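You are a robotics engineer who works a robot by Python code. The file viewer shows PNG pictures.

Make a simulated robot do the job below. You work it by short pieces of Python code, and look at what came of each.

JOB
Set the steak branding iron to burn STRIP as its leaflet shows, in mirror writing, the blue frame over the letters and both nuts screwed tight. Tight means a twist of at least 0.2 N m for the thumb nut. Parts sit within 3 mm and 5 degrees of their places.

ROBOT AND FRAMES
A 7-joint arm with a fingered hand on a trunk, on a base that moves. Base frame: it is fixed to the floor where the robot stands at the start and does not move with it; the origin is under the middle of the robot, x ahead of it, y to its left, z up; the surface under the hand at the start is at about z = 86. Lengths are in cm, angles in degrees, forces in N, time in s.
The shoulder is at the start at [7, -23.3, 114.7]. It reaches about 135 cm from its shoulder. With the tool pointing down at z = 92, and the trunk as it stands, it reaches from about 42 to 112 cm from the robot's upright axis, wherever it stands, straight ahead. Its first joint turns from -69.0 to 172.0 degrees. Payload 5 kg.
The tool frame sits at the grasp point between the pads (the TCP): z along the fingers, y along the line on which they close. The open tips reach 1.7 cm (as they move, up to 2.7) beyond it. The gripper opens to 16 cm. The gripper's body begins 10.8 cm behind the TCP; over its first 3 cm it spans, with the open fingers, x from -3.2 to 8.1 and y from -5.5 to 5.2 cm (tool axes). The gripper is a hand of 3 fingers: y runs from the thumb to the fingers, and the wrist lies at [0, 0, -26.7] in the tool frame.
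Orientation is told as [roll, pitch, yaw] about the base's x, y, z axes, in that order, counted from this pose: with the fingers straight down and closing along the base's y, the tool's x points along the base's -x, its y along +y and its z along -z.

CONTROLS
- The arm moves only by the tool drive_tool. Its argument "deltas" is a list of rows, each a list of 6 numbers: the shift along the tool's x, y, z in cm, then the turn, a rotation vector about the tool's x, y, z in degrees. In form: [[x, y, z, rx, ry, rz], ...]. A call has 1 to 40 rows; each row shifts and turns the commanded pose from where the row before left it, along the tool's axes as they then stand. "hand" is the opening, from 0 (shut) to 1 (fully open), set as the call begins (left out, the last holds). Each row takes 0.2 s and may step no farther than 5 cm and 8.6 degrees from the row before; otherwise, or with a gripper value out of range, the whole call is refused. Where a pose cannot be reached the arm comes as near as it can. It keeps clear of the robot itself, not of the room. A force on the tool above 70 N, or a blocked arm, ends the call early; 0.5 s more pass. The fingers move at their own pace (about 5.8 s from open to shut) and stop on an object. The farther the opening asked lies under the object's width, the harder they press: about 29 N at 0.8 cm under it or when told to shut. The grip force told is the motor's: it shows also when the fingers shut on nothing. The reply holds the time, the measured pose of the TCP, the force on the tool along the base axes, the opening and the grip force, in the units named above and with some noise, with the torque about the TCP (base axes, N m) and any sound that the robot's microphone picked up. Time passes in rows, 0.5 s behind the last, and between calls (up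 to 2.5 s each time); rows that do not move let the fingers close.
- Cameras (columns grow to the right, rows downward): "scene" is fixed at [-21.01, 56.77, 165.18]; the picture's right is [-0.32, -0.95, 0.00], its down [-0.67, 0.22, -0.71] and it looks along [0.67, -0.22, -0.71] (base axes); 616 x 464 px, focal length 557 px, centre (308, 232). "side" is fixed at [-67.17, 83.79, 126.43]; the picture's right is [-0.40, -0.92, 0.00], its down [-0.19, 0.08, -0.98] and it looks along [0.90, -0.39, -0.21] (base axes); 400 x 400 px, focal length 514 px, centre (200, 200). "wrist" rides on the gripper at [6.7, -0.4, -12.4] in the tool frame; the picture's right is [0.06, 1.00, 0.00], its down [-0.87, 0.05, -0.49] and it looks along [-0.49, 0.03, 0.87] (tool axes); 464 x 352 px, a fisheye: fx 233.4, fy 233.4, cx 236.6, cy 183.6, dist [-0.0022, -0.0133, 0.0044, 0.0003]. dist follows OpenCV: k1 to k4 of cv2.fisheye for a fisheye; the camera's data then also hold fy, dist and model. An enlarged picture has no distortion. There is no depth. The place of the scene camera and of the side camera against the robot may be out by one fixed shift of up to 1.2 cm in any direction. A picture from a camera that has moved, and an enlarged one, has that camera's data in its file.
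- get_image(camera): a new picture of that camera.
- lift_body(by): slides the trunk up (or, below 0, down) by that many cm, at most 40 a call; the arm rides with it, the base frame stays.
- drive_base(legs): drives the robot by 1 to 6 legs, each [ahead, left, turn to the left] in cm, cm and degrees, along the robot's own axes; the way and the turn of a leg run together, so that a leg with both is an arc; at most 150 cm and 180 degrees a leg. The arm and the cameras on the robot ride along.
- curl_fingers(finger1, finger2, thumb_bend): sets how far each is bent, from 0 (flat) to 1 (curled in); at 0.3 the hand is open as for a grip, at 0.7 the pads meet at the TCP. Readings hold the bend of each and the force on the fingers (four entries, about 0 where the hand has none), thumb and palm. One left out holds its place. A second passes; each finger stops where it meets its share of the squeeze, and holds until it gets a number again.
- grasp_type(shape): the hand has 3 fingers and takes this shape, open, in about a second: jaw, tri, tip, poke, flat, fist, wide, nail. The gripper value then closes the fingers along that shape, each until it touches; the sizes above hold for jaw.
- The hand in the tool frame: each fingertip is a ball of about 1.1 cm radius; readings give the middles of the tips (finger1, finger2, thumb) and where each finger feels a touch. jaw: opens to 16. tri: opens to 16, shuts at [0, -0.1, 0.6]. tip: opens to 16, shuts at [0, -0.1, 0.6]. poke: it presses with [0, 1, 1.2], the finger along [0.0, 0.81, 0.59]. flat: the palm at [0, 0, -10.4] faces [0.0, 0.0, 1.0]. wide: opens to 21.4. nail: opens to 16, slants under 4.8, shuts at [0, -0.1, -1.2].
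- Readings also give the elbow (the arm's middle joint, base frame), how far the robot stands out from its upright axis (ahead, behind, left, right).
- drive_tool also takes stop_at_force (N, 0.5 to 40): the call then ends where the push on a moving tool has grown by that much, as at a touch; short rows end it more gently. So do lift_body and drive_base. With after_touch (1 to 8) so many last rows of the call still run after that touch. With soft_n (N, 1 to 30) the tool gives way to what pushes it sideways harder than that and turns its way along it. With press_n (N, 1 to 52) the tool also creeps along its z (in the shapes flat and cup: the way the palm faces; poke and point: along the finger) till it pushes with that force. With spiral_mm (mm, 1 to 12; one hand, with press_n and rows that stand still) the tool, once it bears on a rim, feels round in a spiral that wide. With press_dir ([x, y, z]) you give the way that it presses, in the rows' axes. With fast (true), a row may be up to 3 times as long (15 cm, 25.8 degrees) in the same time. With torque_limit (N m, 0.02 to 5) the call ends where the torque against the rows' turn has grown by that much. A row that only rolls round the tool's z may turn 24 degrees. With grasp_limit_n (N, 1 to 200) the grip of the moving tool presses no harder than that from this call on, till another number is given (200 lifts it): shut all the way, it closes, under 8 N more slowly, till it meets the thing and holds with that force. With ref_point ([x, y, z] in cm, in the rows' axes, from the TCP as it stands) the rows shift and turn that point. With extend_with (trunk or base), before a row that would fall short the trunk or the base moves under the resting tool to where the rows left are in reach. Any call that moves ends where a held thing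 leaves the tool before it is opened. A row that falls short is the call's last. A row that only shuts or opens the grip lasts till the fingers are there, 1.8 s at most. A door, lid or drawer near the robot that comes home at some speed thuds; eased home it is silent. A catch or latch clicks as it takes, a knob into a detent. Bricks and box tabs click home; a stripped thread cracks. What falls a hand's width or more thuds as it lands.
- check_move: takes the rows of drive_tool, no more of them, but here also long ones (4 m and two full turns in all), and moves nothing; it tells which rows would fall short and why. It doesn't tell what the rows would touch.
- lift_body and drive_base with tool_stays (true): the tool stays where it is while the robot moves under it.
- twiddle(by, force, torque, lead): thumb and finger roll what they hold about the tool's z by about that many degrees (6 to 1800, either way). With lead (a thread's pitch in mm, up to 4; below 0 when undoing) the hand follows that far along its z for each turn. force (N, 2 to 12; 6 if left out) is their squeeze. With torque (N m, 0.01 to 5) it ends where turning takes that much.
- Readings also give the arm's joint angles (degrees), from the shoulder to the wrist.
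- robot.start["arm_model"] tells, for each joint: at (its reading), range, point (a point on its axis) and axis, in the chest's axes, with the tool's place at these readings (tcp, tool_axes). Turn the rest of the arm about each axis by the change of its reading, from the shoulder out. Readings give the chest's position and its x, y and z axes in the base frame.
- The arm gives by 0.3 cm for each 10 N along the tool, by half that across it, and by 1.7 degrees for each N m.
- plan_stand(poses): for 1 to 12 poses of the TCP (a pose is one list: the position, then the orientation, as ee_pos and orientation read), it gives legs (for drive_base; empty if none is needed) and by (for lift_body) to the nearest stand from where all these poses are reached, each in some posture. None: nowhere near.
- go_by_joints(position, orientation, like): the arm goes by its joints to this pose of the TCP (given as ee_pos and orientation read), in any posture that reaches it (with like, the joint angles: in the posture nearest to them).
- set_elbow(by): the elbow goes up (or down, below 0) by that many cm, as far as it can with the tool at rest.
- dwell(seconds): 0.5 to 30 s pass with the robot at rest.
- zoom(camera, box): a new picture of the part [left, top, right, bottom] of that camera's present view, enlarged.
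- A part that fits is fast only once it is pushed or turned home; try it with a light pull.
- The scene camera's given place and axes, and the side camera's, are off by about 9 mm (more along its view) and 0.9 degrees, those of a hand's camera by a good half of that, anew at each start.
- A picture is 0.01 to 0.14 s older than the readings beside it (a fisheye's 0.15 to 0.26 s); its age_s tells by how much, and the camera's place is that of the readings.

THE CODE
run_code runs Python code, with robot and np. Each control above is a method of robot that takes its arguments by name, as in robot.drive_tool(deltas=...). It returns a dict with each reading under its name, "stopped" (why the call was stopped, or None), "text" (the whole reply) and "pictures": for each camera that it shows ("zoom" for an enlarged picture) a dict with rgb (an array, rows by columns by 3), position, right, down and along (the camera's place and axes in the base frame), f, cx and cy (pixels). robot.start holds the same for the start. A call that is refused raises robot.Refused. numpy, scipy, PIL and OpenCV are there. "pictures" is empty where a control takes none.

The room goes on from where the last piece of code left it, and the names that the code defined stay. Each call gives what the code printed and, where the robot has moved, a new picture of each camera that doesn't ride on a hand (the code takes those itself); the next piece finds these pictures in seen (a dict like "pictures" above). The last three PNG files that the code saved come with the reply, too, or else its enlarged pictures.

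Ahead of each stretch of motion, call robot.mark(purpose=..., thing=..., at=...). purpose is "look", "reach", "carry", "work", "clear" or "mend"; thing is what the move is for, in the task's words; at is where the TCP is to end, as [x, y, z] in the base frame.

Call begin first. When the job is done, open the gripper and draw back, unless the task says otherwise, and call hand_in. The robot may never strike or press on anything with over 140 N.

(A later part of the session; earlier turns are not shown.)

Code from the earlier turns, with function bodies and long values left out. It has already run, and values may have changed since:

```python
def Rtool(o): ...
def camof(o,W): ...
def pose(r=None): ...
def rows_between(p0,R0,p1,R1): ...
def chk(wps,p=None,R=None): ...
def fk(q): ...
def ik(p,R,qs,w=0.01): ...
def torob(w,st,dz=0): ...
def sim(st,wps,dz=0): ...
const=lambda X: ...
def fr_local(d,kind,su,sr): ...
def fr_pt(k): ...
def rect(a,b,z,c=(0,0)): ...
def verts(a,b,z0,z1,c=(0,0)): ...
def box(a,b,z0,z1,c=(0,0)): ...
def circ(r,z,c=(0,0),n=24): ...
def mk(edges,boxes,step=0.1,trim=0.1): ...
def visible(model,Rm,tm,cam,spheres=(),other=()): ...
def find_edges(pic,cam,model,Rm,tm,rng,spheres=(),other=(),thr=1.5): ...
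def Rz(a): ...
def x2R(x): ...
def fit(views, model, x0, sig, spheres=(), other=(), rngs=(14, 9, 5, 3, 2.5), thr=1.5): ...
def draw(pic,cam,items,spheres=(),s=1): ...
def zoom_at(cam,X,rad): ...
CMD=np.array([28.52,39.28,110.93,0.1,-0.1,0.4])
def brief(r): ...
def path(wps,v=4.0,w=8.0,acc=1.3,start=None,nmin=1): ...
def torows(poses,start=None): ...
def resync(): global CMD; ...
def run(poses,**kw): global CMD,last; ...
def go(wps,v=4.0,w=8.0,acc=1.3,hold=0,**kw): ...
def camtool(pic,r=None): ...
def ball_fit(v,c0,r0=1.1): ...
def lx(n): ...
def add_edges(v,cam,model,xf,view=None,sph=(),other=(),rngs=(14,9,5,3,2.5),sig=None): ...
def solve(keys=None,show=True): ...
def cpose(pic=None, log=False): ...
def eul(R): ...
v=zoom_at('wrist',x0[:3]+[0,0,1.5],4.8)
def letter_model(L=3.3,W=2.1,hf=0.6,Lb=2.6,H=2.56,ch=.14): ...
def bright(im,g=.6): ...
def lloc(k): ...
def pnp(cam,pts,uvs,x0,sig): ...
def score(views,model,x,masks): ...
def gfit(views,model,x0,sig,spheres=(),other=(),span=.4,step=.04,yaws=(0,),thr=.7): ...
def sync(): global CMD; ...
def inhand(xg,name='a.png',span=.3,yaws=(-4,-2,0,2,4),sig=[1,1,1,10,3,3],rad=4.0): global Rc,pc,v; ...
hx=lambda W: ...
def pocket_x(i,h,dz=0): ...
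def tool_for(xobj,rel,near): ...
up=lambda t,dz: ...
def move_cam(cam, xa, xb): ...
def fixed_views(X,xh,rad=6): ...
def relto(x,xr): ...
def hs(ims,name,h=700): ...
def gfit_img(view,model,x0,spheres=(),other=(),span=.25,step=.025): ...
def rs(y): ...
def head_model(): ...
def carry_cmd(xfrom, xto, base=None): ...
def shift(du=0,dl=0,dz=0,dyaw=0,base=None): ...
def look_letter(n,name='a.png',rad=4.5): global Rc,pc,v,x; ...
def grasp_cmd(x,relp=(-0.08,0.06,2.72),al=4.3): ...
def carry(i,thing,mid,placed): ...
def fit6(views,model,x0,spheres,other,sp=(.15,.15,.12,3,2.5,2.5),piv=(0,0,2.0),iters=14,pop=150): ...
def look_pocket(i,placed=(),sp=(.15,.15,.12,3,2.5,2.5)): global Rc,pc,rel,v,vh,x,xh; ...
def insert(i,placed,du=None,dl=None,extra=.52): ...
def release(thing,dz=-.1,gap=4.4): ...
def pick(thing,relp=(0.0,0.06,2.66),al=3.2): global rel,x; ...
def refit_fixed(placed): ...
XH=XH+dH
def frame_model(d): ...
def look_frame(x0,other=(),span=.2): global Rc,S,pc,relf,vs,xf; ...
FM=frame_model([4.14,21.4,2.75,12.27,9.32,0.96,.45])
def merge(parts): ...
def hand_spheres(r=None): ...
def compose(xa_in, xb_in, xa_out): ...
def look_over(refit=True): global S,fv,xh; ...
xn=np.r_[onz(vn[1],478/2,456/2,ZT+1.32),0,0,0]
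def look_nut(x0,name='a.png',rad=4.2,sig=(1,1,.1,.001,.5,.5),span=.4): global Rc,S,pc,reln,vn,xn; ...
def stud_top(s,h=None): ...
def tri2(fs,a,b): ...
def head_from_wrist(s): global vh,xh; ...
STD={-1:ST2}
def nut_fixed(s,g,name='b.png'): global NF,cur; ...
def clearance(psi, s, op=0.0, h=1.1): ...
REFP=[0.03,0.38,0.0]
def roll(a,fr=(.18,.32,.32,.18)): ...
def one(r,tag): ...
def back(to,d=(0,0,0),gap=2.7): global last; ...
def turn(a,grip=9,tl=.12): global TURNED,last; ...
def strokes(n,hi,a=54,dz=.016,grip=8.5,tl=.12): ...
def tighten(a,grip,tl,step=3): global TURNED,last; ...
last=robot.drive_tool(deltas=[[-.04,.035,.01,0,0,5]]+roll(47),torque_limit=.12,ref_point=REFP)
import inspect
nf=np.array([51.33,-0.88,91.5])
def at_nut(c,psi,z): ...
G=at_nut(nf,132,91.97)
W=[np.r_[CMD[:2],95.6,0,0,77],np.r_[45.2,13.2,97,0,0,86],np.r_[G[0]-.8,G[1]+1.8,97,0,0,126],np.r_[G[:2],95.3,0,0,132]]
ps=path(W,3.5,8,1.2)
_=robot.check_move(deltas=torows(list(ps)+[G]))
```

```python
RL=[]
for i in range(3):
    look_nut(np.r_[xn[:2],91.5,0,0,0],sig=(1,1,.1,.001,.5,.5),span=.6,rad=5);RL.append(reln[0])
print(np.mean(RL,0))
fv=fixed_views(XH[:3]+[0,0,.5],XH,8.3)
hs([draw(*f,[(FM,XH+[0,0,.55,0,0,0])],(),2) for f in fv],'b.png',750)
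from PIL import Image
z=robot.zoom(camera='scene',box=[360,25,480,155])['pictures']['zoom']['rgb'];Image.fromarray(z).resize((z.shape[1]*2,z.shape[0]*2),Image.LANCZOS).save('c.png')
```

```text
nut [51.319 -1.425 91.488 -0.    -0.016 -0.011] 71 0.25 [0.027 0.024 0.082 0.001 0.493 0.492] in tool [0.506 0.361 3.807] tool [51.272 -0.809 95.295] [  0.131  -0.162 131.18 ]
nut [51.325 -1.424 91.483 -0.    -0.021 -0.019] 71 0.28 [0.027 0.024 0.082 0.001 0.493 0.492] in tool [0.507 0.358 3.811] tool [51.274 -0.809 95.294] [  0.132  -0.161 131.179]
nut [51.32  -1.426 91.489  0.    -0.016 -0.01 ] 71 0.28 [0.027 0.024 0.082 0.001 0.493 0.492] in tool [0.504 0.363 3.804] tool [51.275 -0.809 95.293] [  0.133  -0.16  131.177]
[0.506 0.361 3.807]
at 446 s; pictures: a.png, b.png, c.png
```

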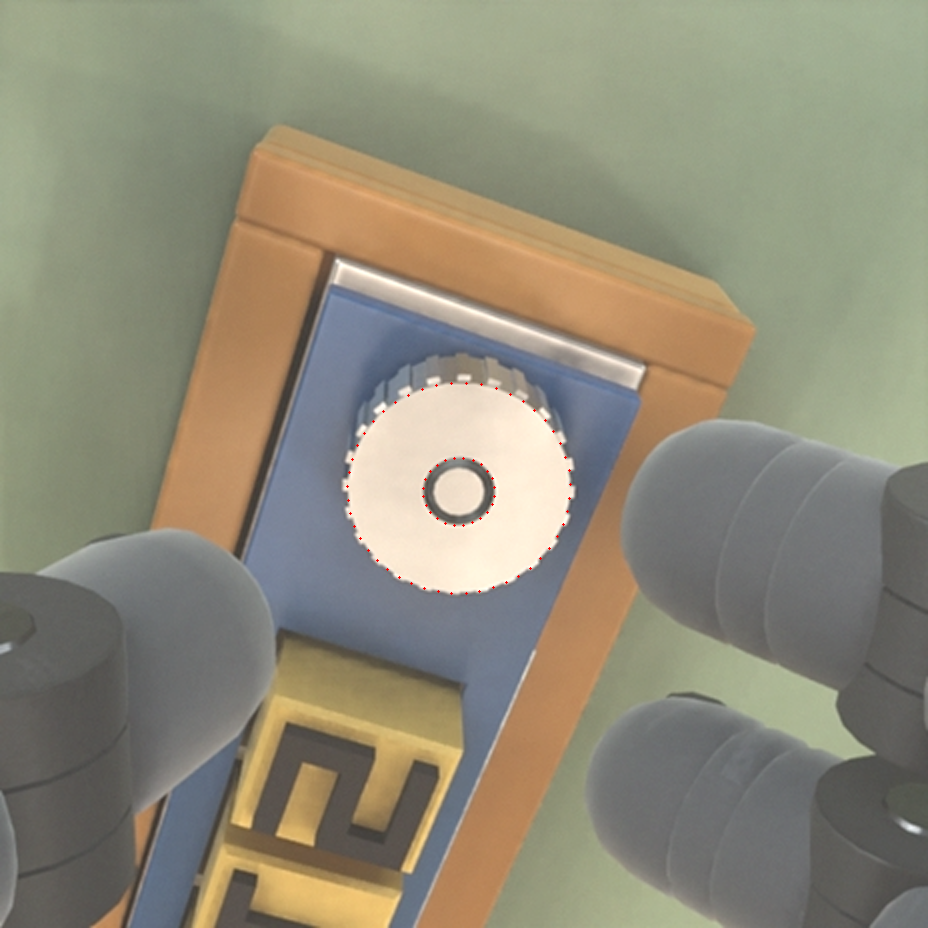

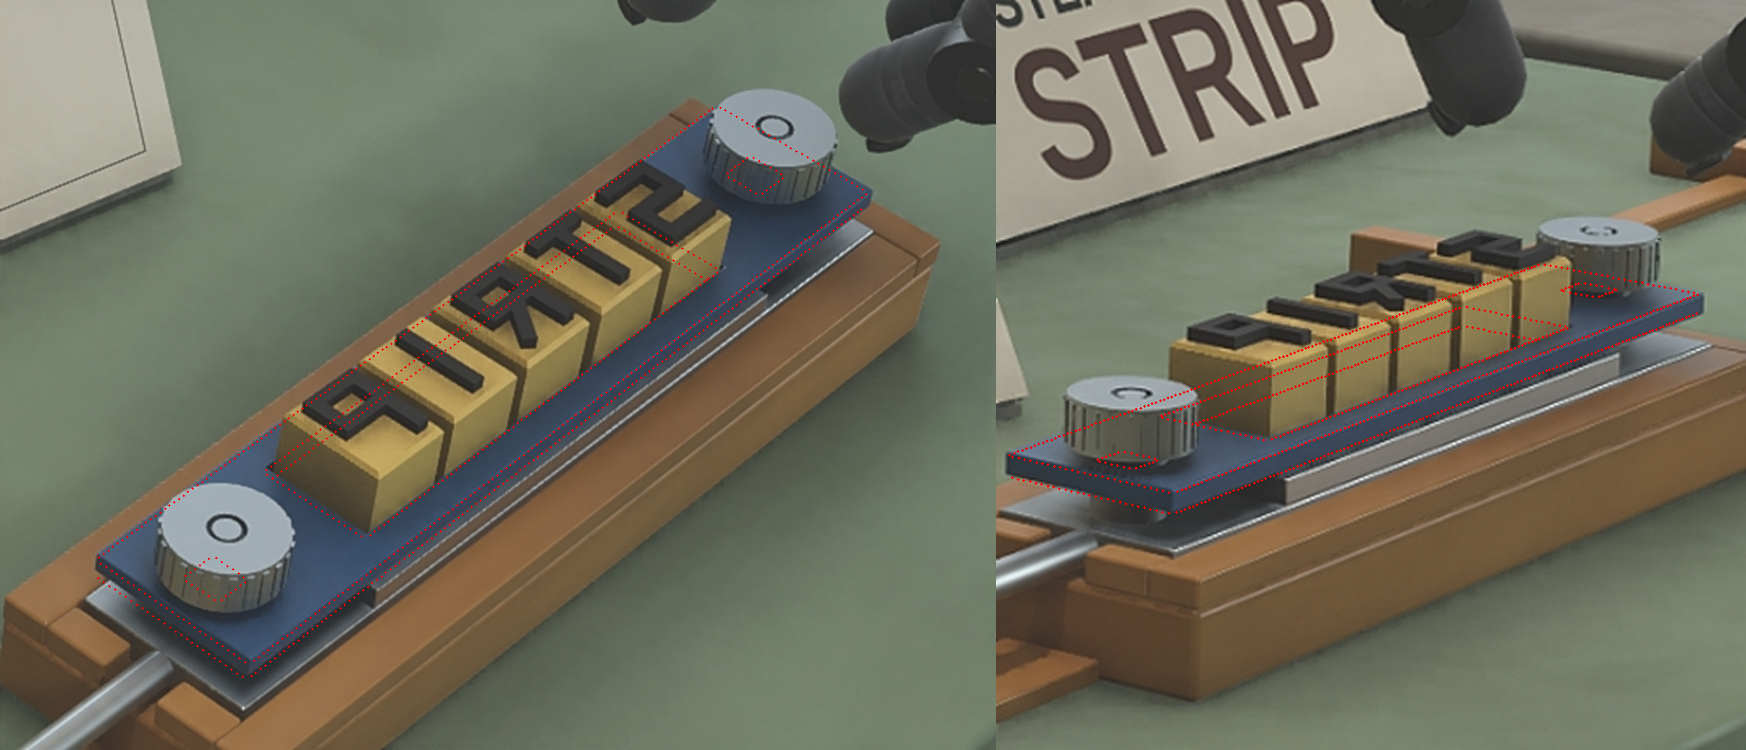

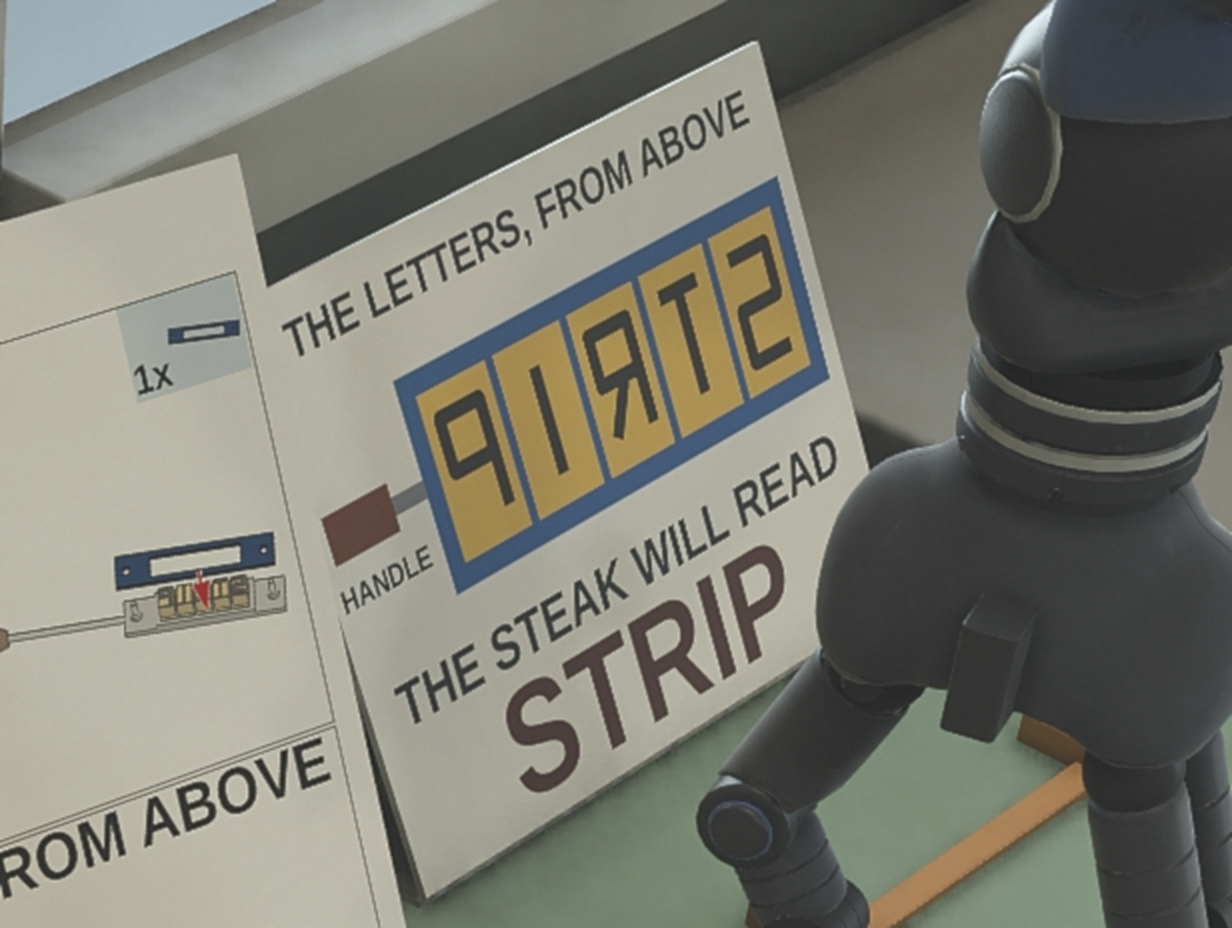

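```python
d=np.mean(RL,0)-[.07,.39,.45]
rows=[[float(d[0]*a),float(d[1]*a),float(d[2]*b),0,0,0] for a,b in((.45,.22),(.4,.36),(.15,.28),(0,.14))]
last=robot.drive_tool(deltas=rows,hand=2.9/16);resync();brief(last)
look_nut(np.r_[xn[:2],91.5,0,0,0],sig=(1,1,.1,.001,.5,.5),span=.6)
```

```text
stop: None | t 446.8 pos [51.46, -1.08, 91.82] ori [0.2, 0.0, 131.1] F [-0.1, 0.1, -1.0] T [0.01, -0.01, -0.05] gap 2.88 grip 0.1 ff [0.0, 0.0, 0.1, 0.0, 0.1, 0.1] 
  tips [[1.49, 2.38, 0.56], [-1.58, 2.51, 0.61], [-0.07, -2.59, 0.5]] q [142.2, 66.1, -133.9, 132.1, -81.7, 17.3, -44.2] cmd [ 51.46  -1.08  91.82   0.2    0.   131.1 ]
   {"joints allow a turn about the tool's z of": [210.0, -120.0]}
nut [51.245 -1.056 91.424 -0.    -0.081 -0.088] 72 0.69 [0.034 0.031 0.078 0.001 0.489 0.489] in tool [-0.01   0.223  0.385] tool [51.42  -0.915 91.809] [  0.235  -0.029 131.148]
at 447 s; pictures: scene, side, a.png
```

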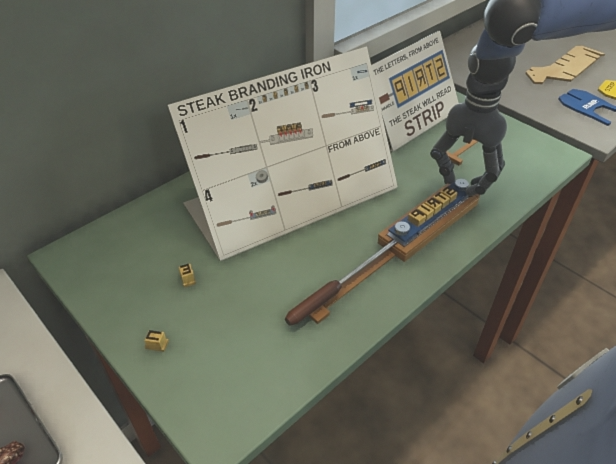

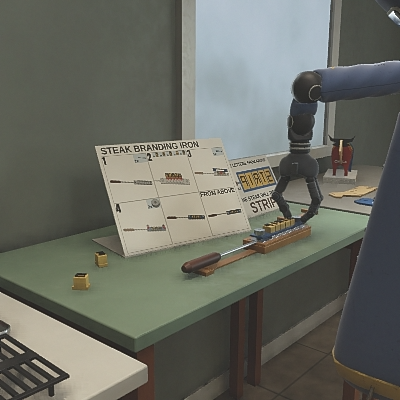

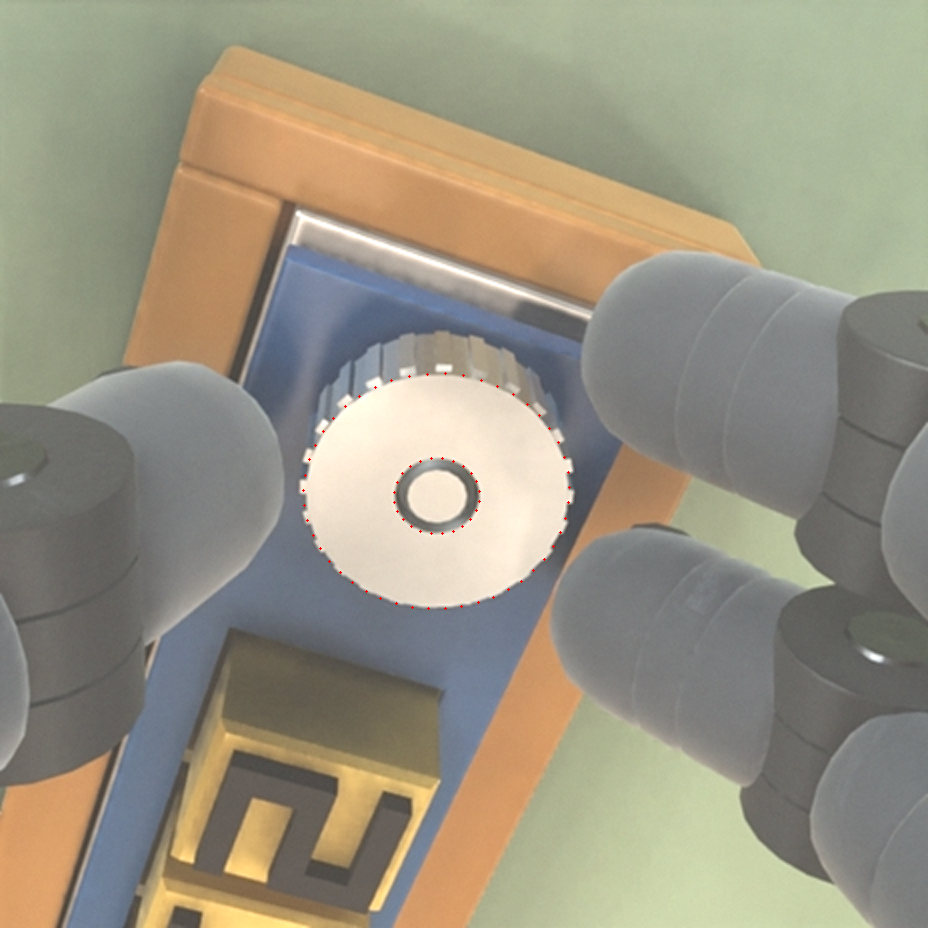

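```python
robot.mark(purpose='work',thing='tighten the thumb nut on the far stud',at=[51.5,-0.9,91.9])
y0=last['orientation'][2]
last=robot.drive_tool(deltas=[[-.1,-.14,-.1,0,0,0],[0]*6]+[[0,0,0,0,0,3]]*9,hand=0,grasp_limit_n=18,torque_limit=.3,ref_point=REFP);resync()
print(y0-last['orientation'][2],last['stopped']);print(last['text'])
look_nut(np.r_[xn[:2],91.5,0,0,0],sig=(1,1,.1,.001,.5,.5),span=.6)
```

```text
26.69999999999999 None
clock: 450.5
ee_pos: [51.76, -0.98, 92.02]
orientation: [0.2, -0.1, 104.4]
wrist_force: [2.9, 0.7, 1.4]
wrist_torque: [0.0, -0.05, 0.26]
finger_gap: 1.6
grip_force: 17.9
shape: tip
bend: [0.68, 0.66, 0.66]
finger forces: [15.2, 7.9, 0.1, 0.0, 18.0, 0.1]
fingertips: [[1.49, 1.59, 0.63], [-1.5, 1.82, 0.68], [-0.08, -1.92, 0.54]]
touch: [[0.9, 1.13, 0.68], [-0.96, 1.34, 0.65], [-0.03, -0.92, 0.69]]
joint angles: [142.2, 66.2, -133.9, 131.9, -81.6, 17.5, -17.6]
elbow: [40.4, -41.96, 132.99]
joints allow a turn about the tool's z of: [190.0, -150.0]
trunk travel left (down, up): [-53.7, 40.3]
robot x, y, heading: [-14.87, 12.04, 27.6]
stands out: [60.9, 28.0, 28.0, 83.8]
chest position: [-14.55, 11.59, 114.65]
chest axes: [[0.8874, 0.461, -0.003], [-0.461, 0.8874, 0.0054], [0.0052, -0.0034, 1.0]]
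nut [51.329 -1.07  91.54  -0.     0.07   0.025] 54 0.3 [0.02  0.042 0.083 0.001 0.487 0.495] in tool [0.005 0.416 0.63 ] tool [51.733 -0.963 92.169] [  0.132  -0.142 104.38 ]
at 450 s; pictures: scene, side, a.png
```

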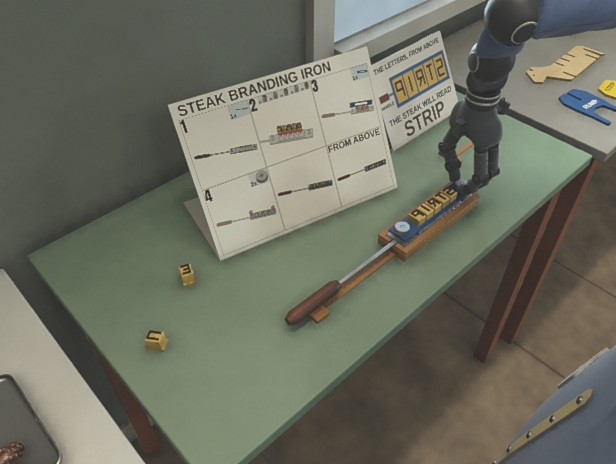

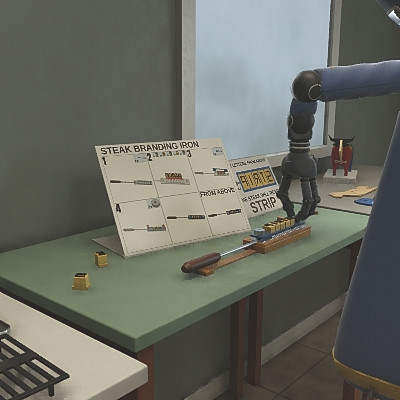

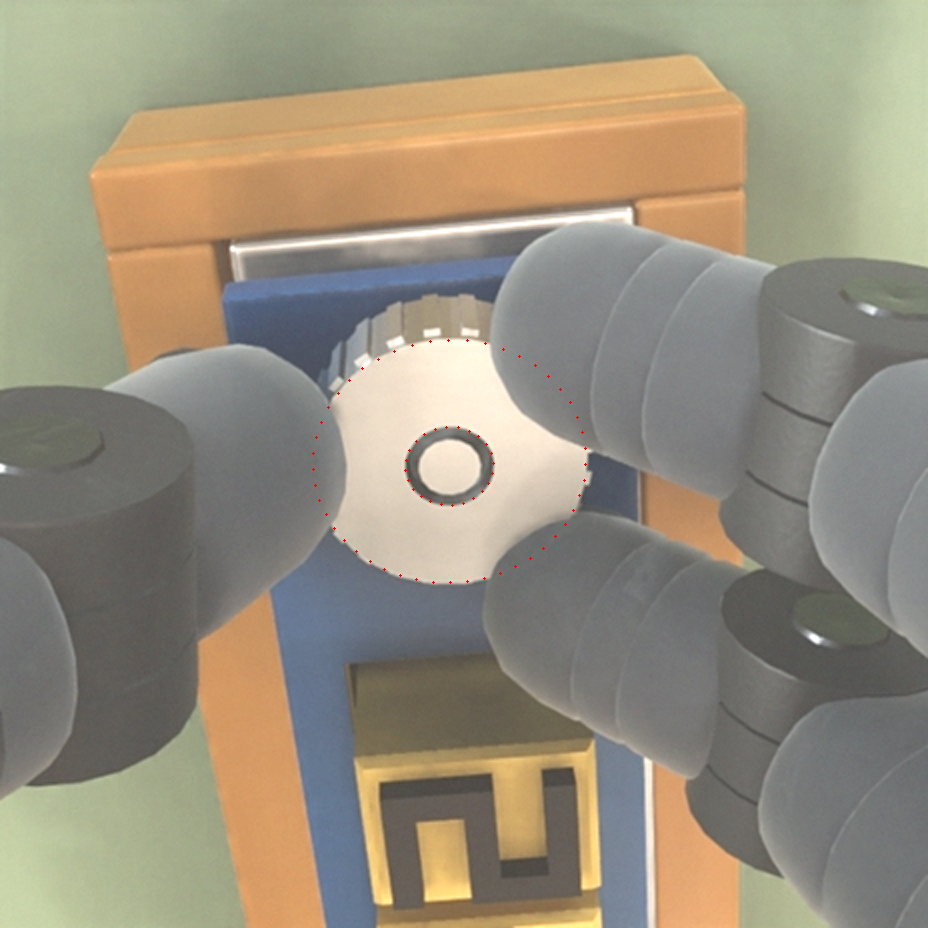

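```python
for i in range(2):
    r=robot.dwell(seconds=.5); print(r['clock'],r['wrist_torque'],r['wrist_force'],r.get('mean force'),r['orientation'],r['finger forces'],r['fingertips'],r['touch'])
nut_fixed(-1,STD[-1])
```

```text
451.0 [0.0, -0.06, 0.24] [4.1, 0.9, 1.3] [3.85, 0.58, 1.48] [0.2, -0.1, 104.3] [14.8, 8.0, 0.0, 0.1, 17.9, 0.0] [[1.49, 1.59, 0.63], [-1.5, 1.82, 0.68], [-0.08, -1.92, 0.54]] [[0.94, 1.07, 0.61], [-0.88, 1.39, 0.74], [-0.01, -1.03, 0.7]]
451.5 [0.05, -0.08, 0.24] [3.4, 1.3, 2.0] [3.69, 0.24, 1.66] [0.2, -0.1, 104.3] [14.7, 8.1, 0.1, 0.0, 18.0, 0.0] [[1.49, 1.59, 0.63], [-1.5, 1.82, 0.68], [-0.08, -1.92, 0.54]] [[0.85, 1.05, 0.7], [-0.81, 1.39, 0.73], [0.02, -1.05, 0.72]]
fixed: nut top - stud top [-0.16  -0.001  0.027] tilt [-0.429 -0.093] 42 0.14 [ 0.064  0.048  0.063 10.     1.422  1.908]
at 451 s; pictures: scene, side, b.png
```

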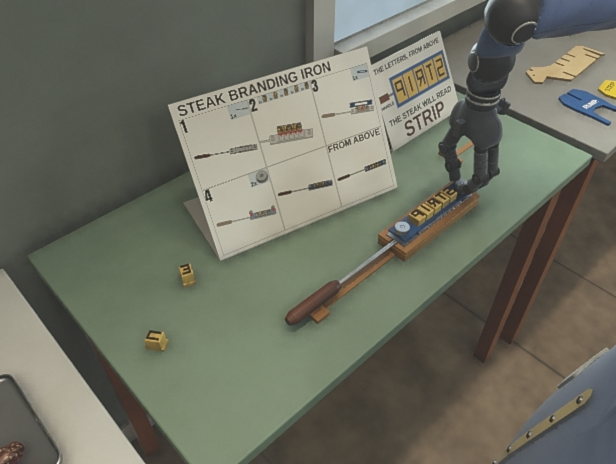

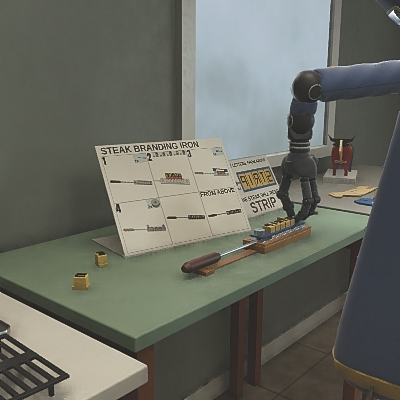

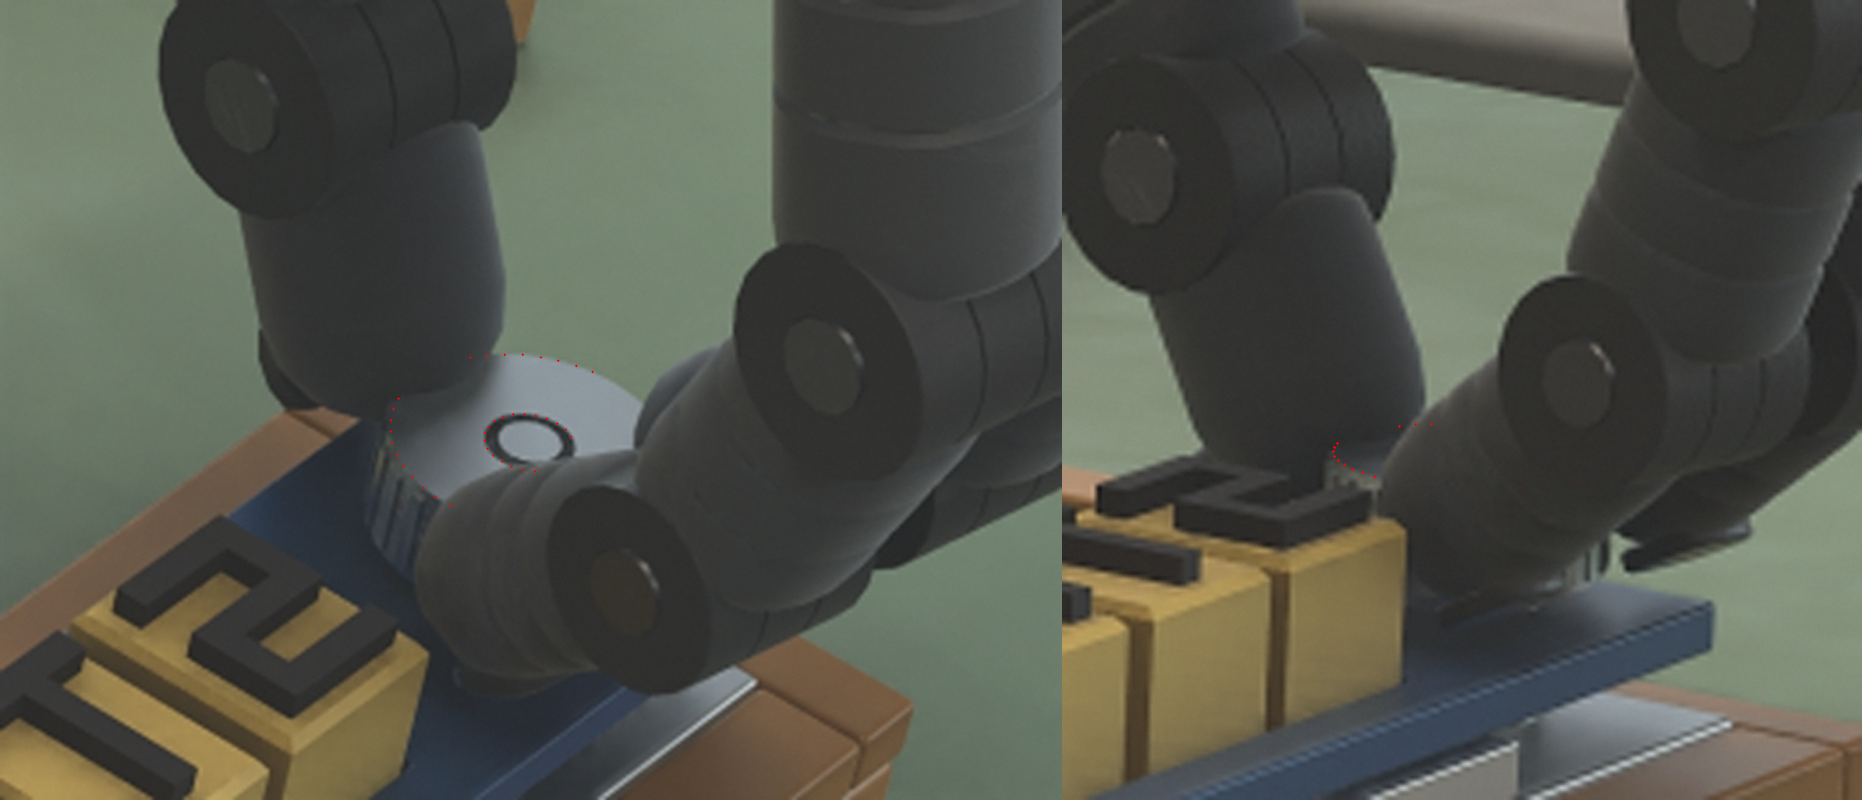

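```python
last=r
back(135,(0,0,.03))
tighten(30,20,.3)
print(last['stopped']);print(last['text'])
```

```text
back 454.4 [51.57, -0.83, 91.92] [0.2, 0.0, 135.0] F [0.3, 0.3, 0.3] Tz 0.01 gap 2.66 ff [0.0, 0.0, 0.0, 0.1, 0.0, 0.0]  
 tight 459.4 [51.72, -0.91, 92.09] [0.4, 0.1, 105.3] F [1.8, 2.7, 2.6] Tz 0.29 gap 1.55 ff [14.3, 9.8, 0.1, 0.1, 18.5, 0.0]  
[-0.01, -0.01, 0.29] [[1.5, 1.57, 0.48], [-1.59, 1.79, 0.61], [0.0, -1.77, 0.36]] [[1.01, 1.11, 0.72], [-0.99, 1.29, 0.68], [0.07, -1.06, 0.68]]
None
clock: 459.4
ee_pos: [51.72, -0.91, 92.09]
orientation: [0.4, 0.1, 105.3]
wrist_force: [1.8, 2.7, 2.6]
wrist_torque: [-0.01, -0.01, 0.29]
finger_gap: 1.55
grip_force: 20.1
shape: tip
bend: [0.68, 0.66, 0.66]
finger forces: [14.3, 9.8, 0.1, 0.1, 18.5, 0.0]
fingertips: [[1.5, 1.57, 0.48], [-1.59, 1.79, 0.61], [0.0, -1.77, 0.36]]
touch: [[1.01, 1.11, 0.72], [-0.99, 1.29, 0.68], [0.07, -1.06, 0.68]]
joint angles: [142.3, 65.9, -133.9, 131.7, -81.7, 17.8, -18.7]
elbow: [40.55, -42.01, 133.03]
joints allow a turn about the tool's z of: [190.0, -150.0]
trunk travel left (down, up): [-53.7, 40.3]
robot x, y, heading: [-14.87, 12.04, 27.6]
stands out: [60.9, 28.0, 28.0, 83.7]
chest position: [-14.66, 11.67, 114.5]
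chest axes: [[0.8873, 0.4612, -0.0028], [-0.4612, 0.8873, 0.0052], [0.0049, -0.0033, 1.0]]
at 459 s; pictures: scene, side
```

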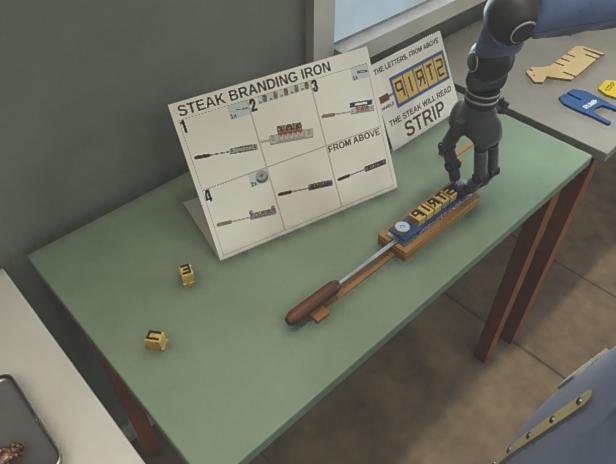

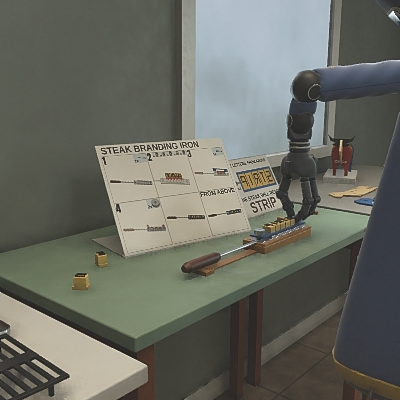

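```python
W=[up(CMD,4),np.array([45,-3.5,110,0,0,105.])]
r=robot.check_move(deltas=torows(path(W)));print(r['text'])
assert 'every row is in reach' in r['text']
release('thumb nut on the far stud',dz=0,gap=3.5)
assert last['finger_gap']>2.8 and not last['stopped']
robot.mark(purpose='clear',thing='steak branding iron',at=[45,-3.5,110])
go(W,hand=.5)
fv=fixed_views(XH[:3]+[0,0,.5],XH,8.3)
hs([draw(*f,[(FM,XH+[0,0,.55,0,0,0])],(),2) for f in fv],'b.png',750)
v=zoom_at('wrist',XH[:3]+[0,0,1.5],14);Image.fromarray(v[0]['rgb']).resize((928,928),Image.LANCZOS).save('a.png')
```

```text
would fall short: row 7, 8 (row 7: joint 1, 3, 5 at its end (1 is at the shoulder); short by 2.2 cm and 0.0 degrees; another posture of the arm reaches the last pose; with extend_with the robot looks for a place from which the rows are in reach)
fingertips at the last pose, as now bent (base frame): [[43.7, -5.4, 109.4], [42.8, -2.6, 109.3], [46.6, -3.1, 109.5]]
Traceback (most recent call last):
  File "code100", line 3, in <module>
    assert 'every row is in reach' in r['text']
           ^^^^^^^^^^^^^^^^^^^^^^^^^^^^^^^^^^^^
AssertionError
at 459 s; pictures: scene, side
```

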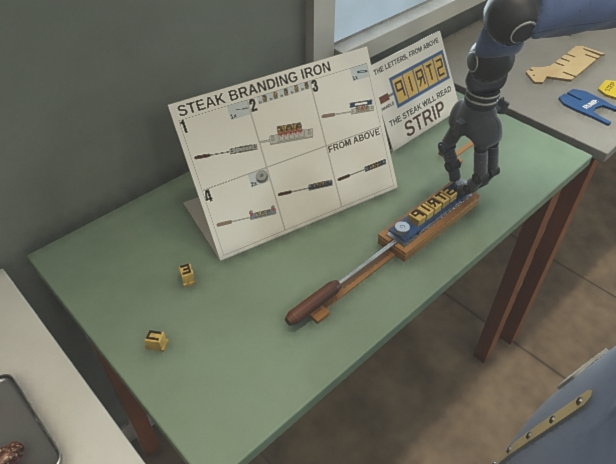

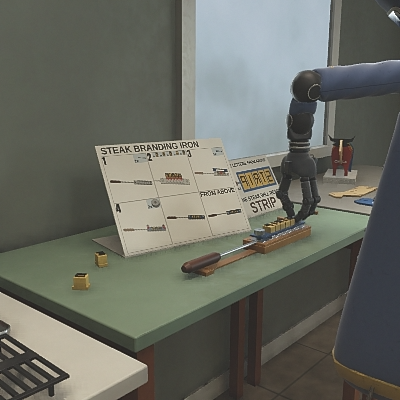

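```python
for e in([51.7,-.9,108,0,0,105],[50,2,108,0,0,105],[48,5,108,0,0,105],[49,0,105,0,0,105],[51.7,-.9,105,0,0,105]):
    W=[up(CMD,4),np.array(e,float)]
    print(e,robot.check_move(deltas=torows(path(W)))['text'].split('\n')[0])
```

```text
[51.7, -0.9, 108, 0, 0, 105] every row is in reach
[50, 2, 108, 0, 0, 105] every row is in reach
[48, 5, 108, 0, 0, 105] every row is in reach
[49, 0, 105, 0, 0, 105] every row is in reach
[51.7, -0.9, 105, 0, 0, 105] every row is in reach
at 459 s; pictures: scene, side
```

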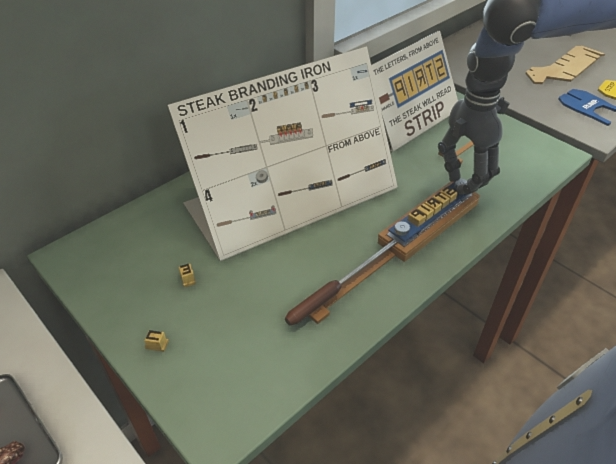

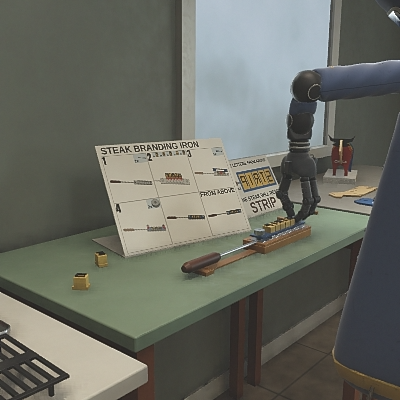

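```python
W=[up(CMD,4),np.array([50,2,108,0,0,105.])]
release('thumb nut on the far stud',dz=0,gap=3.5)
assert last['finger_gap']>2.8 and not last['stopped']
robot.mark(purpose='clear',thing='steak branding iron',at=[50,2,108])
go(W,hand=.5)
fv=fixed_views(XH[:3]+[0,0,.5],XH,8.3)
hs([draw(*f,[(FM,XH+[0,0,.55,0,0,0])],(),2) for f in fv],'b.png',750)
v=zoom_at('wrist',XH[:3]+[0,0,1.5],14);Image.fromarray(v[0]['rgb']).resize((928,928),Image.LANCZOS).save('a.png')
a=robot.start['pictures']['scene']['rgb'];b=robot.get_image(camera='scene')['pictures']['scene']['rgb']
Image.fromarray(np.hstack([a,b])).resize((1848,696),Image.LANCZOS).save('c.png')
```

```text
stop: None | t 460.8 pos [51.54, -1.13, 91.92] ori [0.6, 0.0, 104.9] F [0.0, 0.1, 1.2] T [-0.02, -0.02, -0.01] gap 3.49 grip 0.1 ff [0.0, 0.1, 0.0, 0.1, 0.0, 0.0] 
  tips [[1.53, 2.74, 0.6], [-1.46, 2.77, 0.74], [-0.02, -2.99, 0.53]] q [142.2, 66.0, -133.9, 131.7, -81.8, 17.8, -18.2] cmd [ 51.72  -0.91  92.09   0.4    0.1  105.3 ]
   {'mean force': [0.33, 0.94, 1.18], "joints allow a turn about the tool's z of": [190.0, -150.0]}
stop: None | t 462.6 pos [49.88, 1.91, 108.05] ori [-0.2, 0.1, 104.3] F [-0.3, -0.4, 0.1] T [0.0, 0.02, 0.02] gap 7.95 grip 0.1 ff [0.0, 0.0, 0.1, 0.0, 0.0, 0.0] 
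  tips [[1.54, 5.09, 0.52], [-1.48, 5.01, 0.63], [0.03, -5.12, 0.51]] q [158.4, 56.7, -135.2, 128.6, -83.6, 34.8, -17.4] cmd [ 50.   2. 108.   0.   0. 105.]
   {"joints allow a turn about the tool's z of": [190.0, -150.0]}
at 463 s; pictures: scene, side, b.png, a.png, c.png
```

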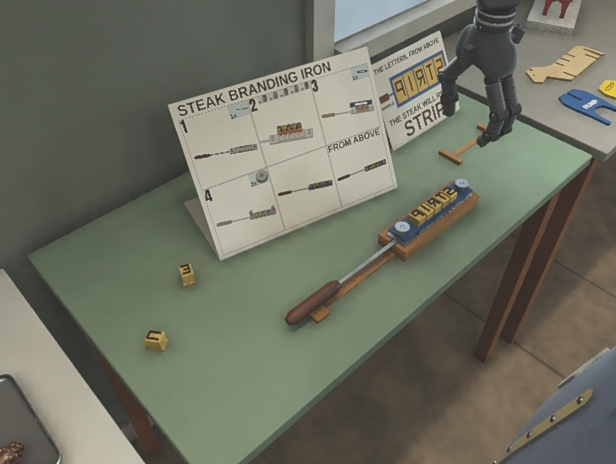

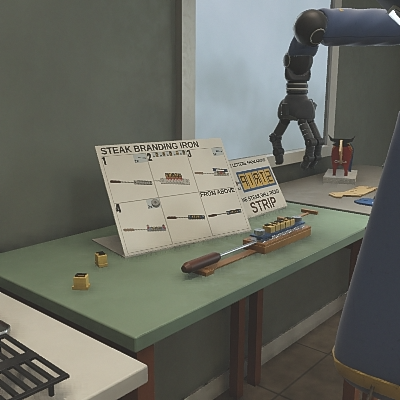

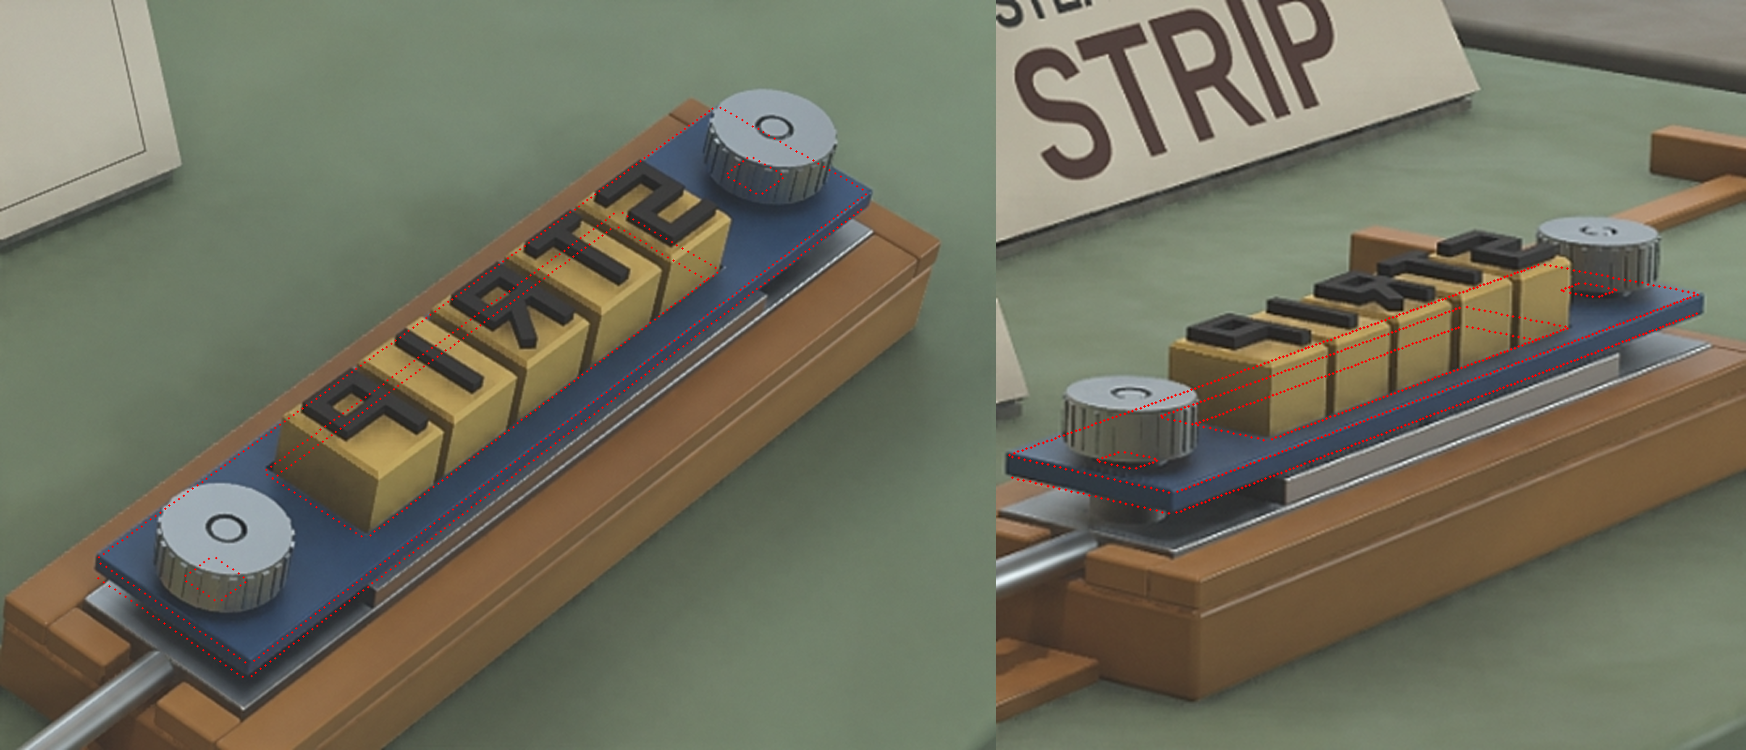

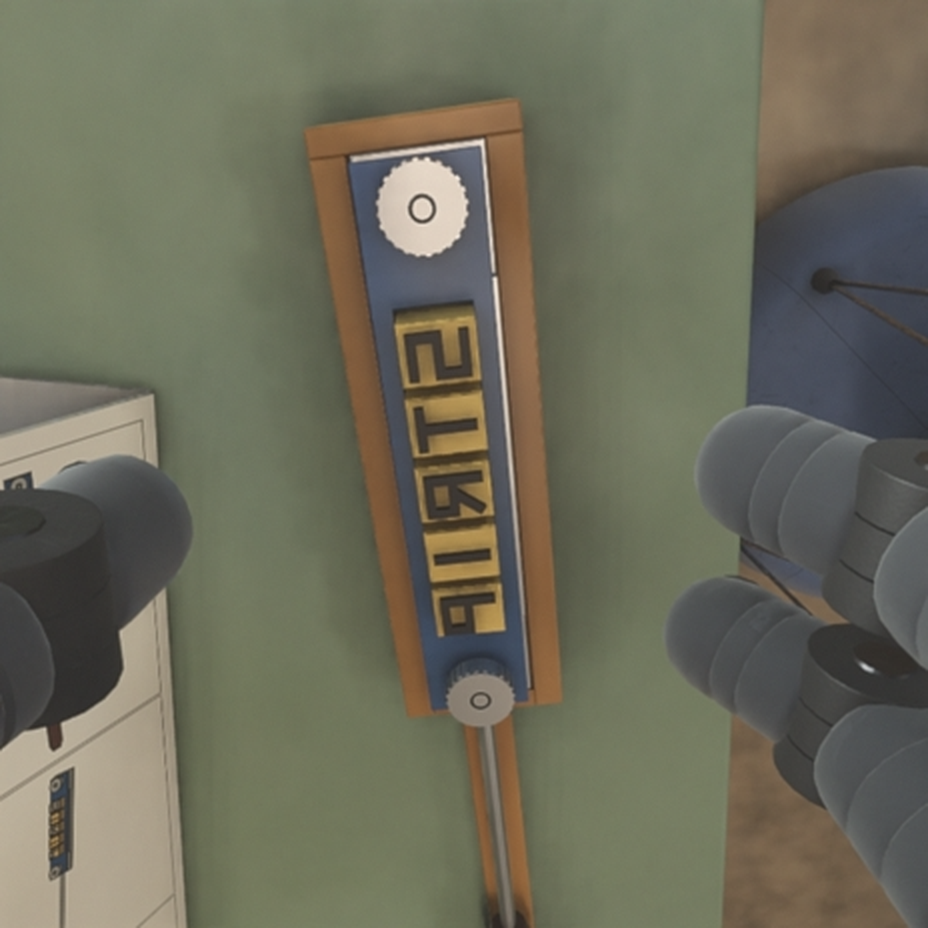

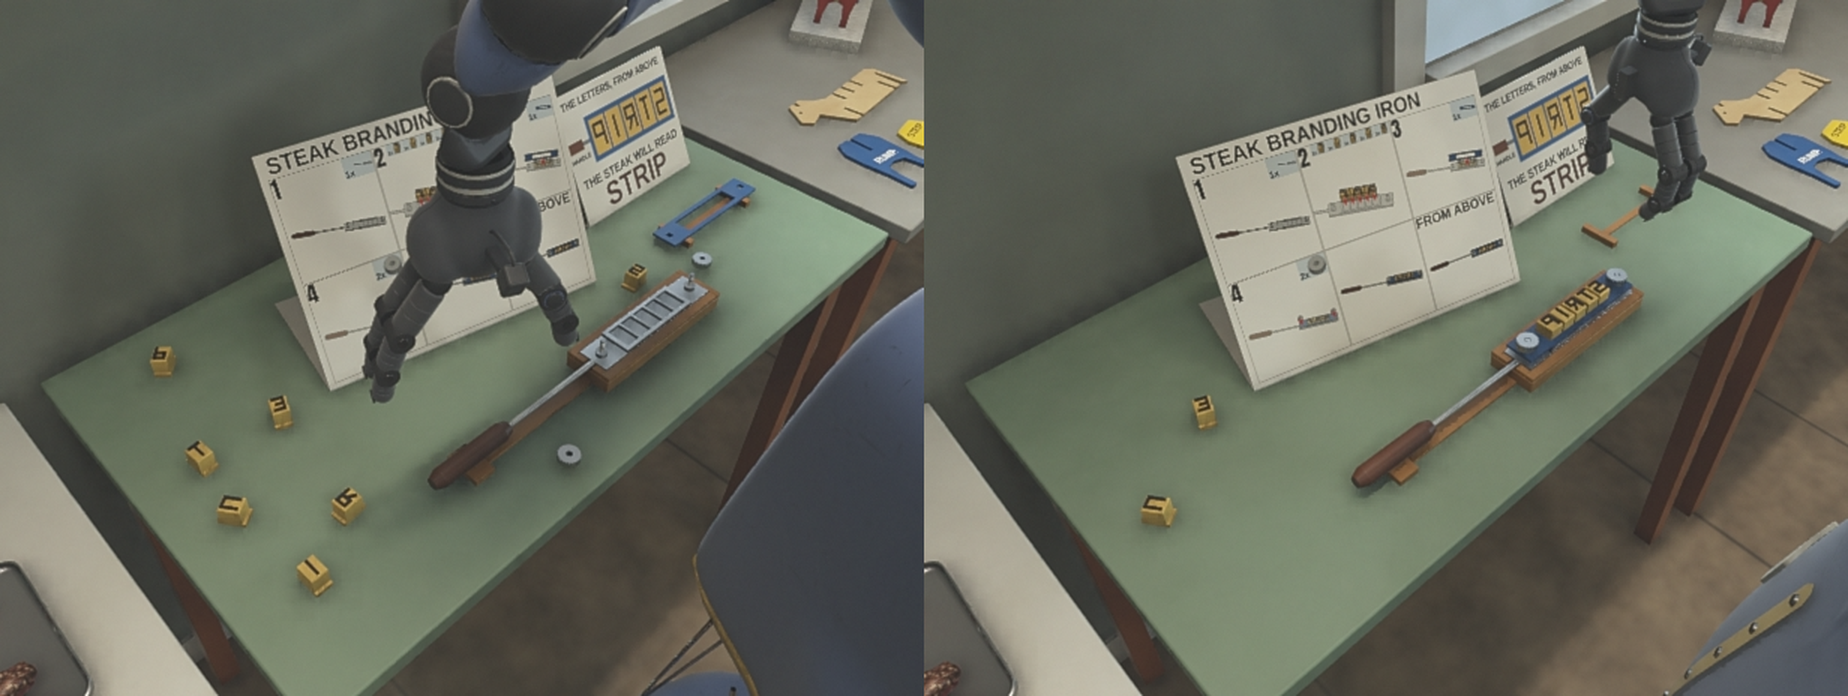

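Request:
hand_in()

```text
Handed in.
```

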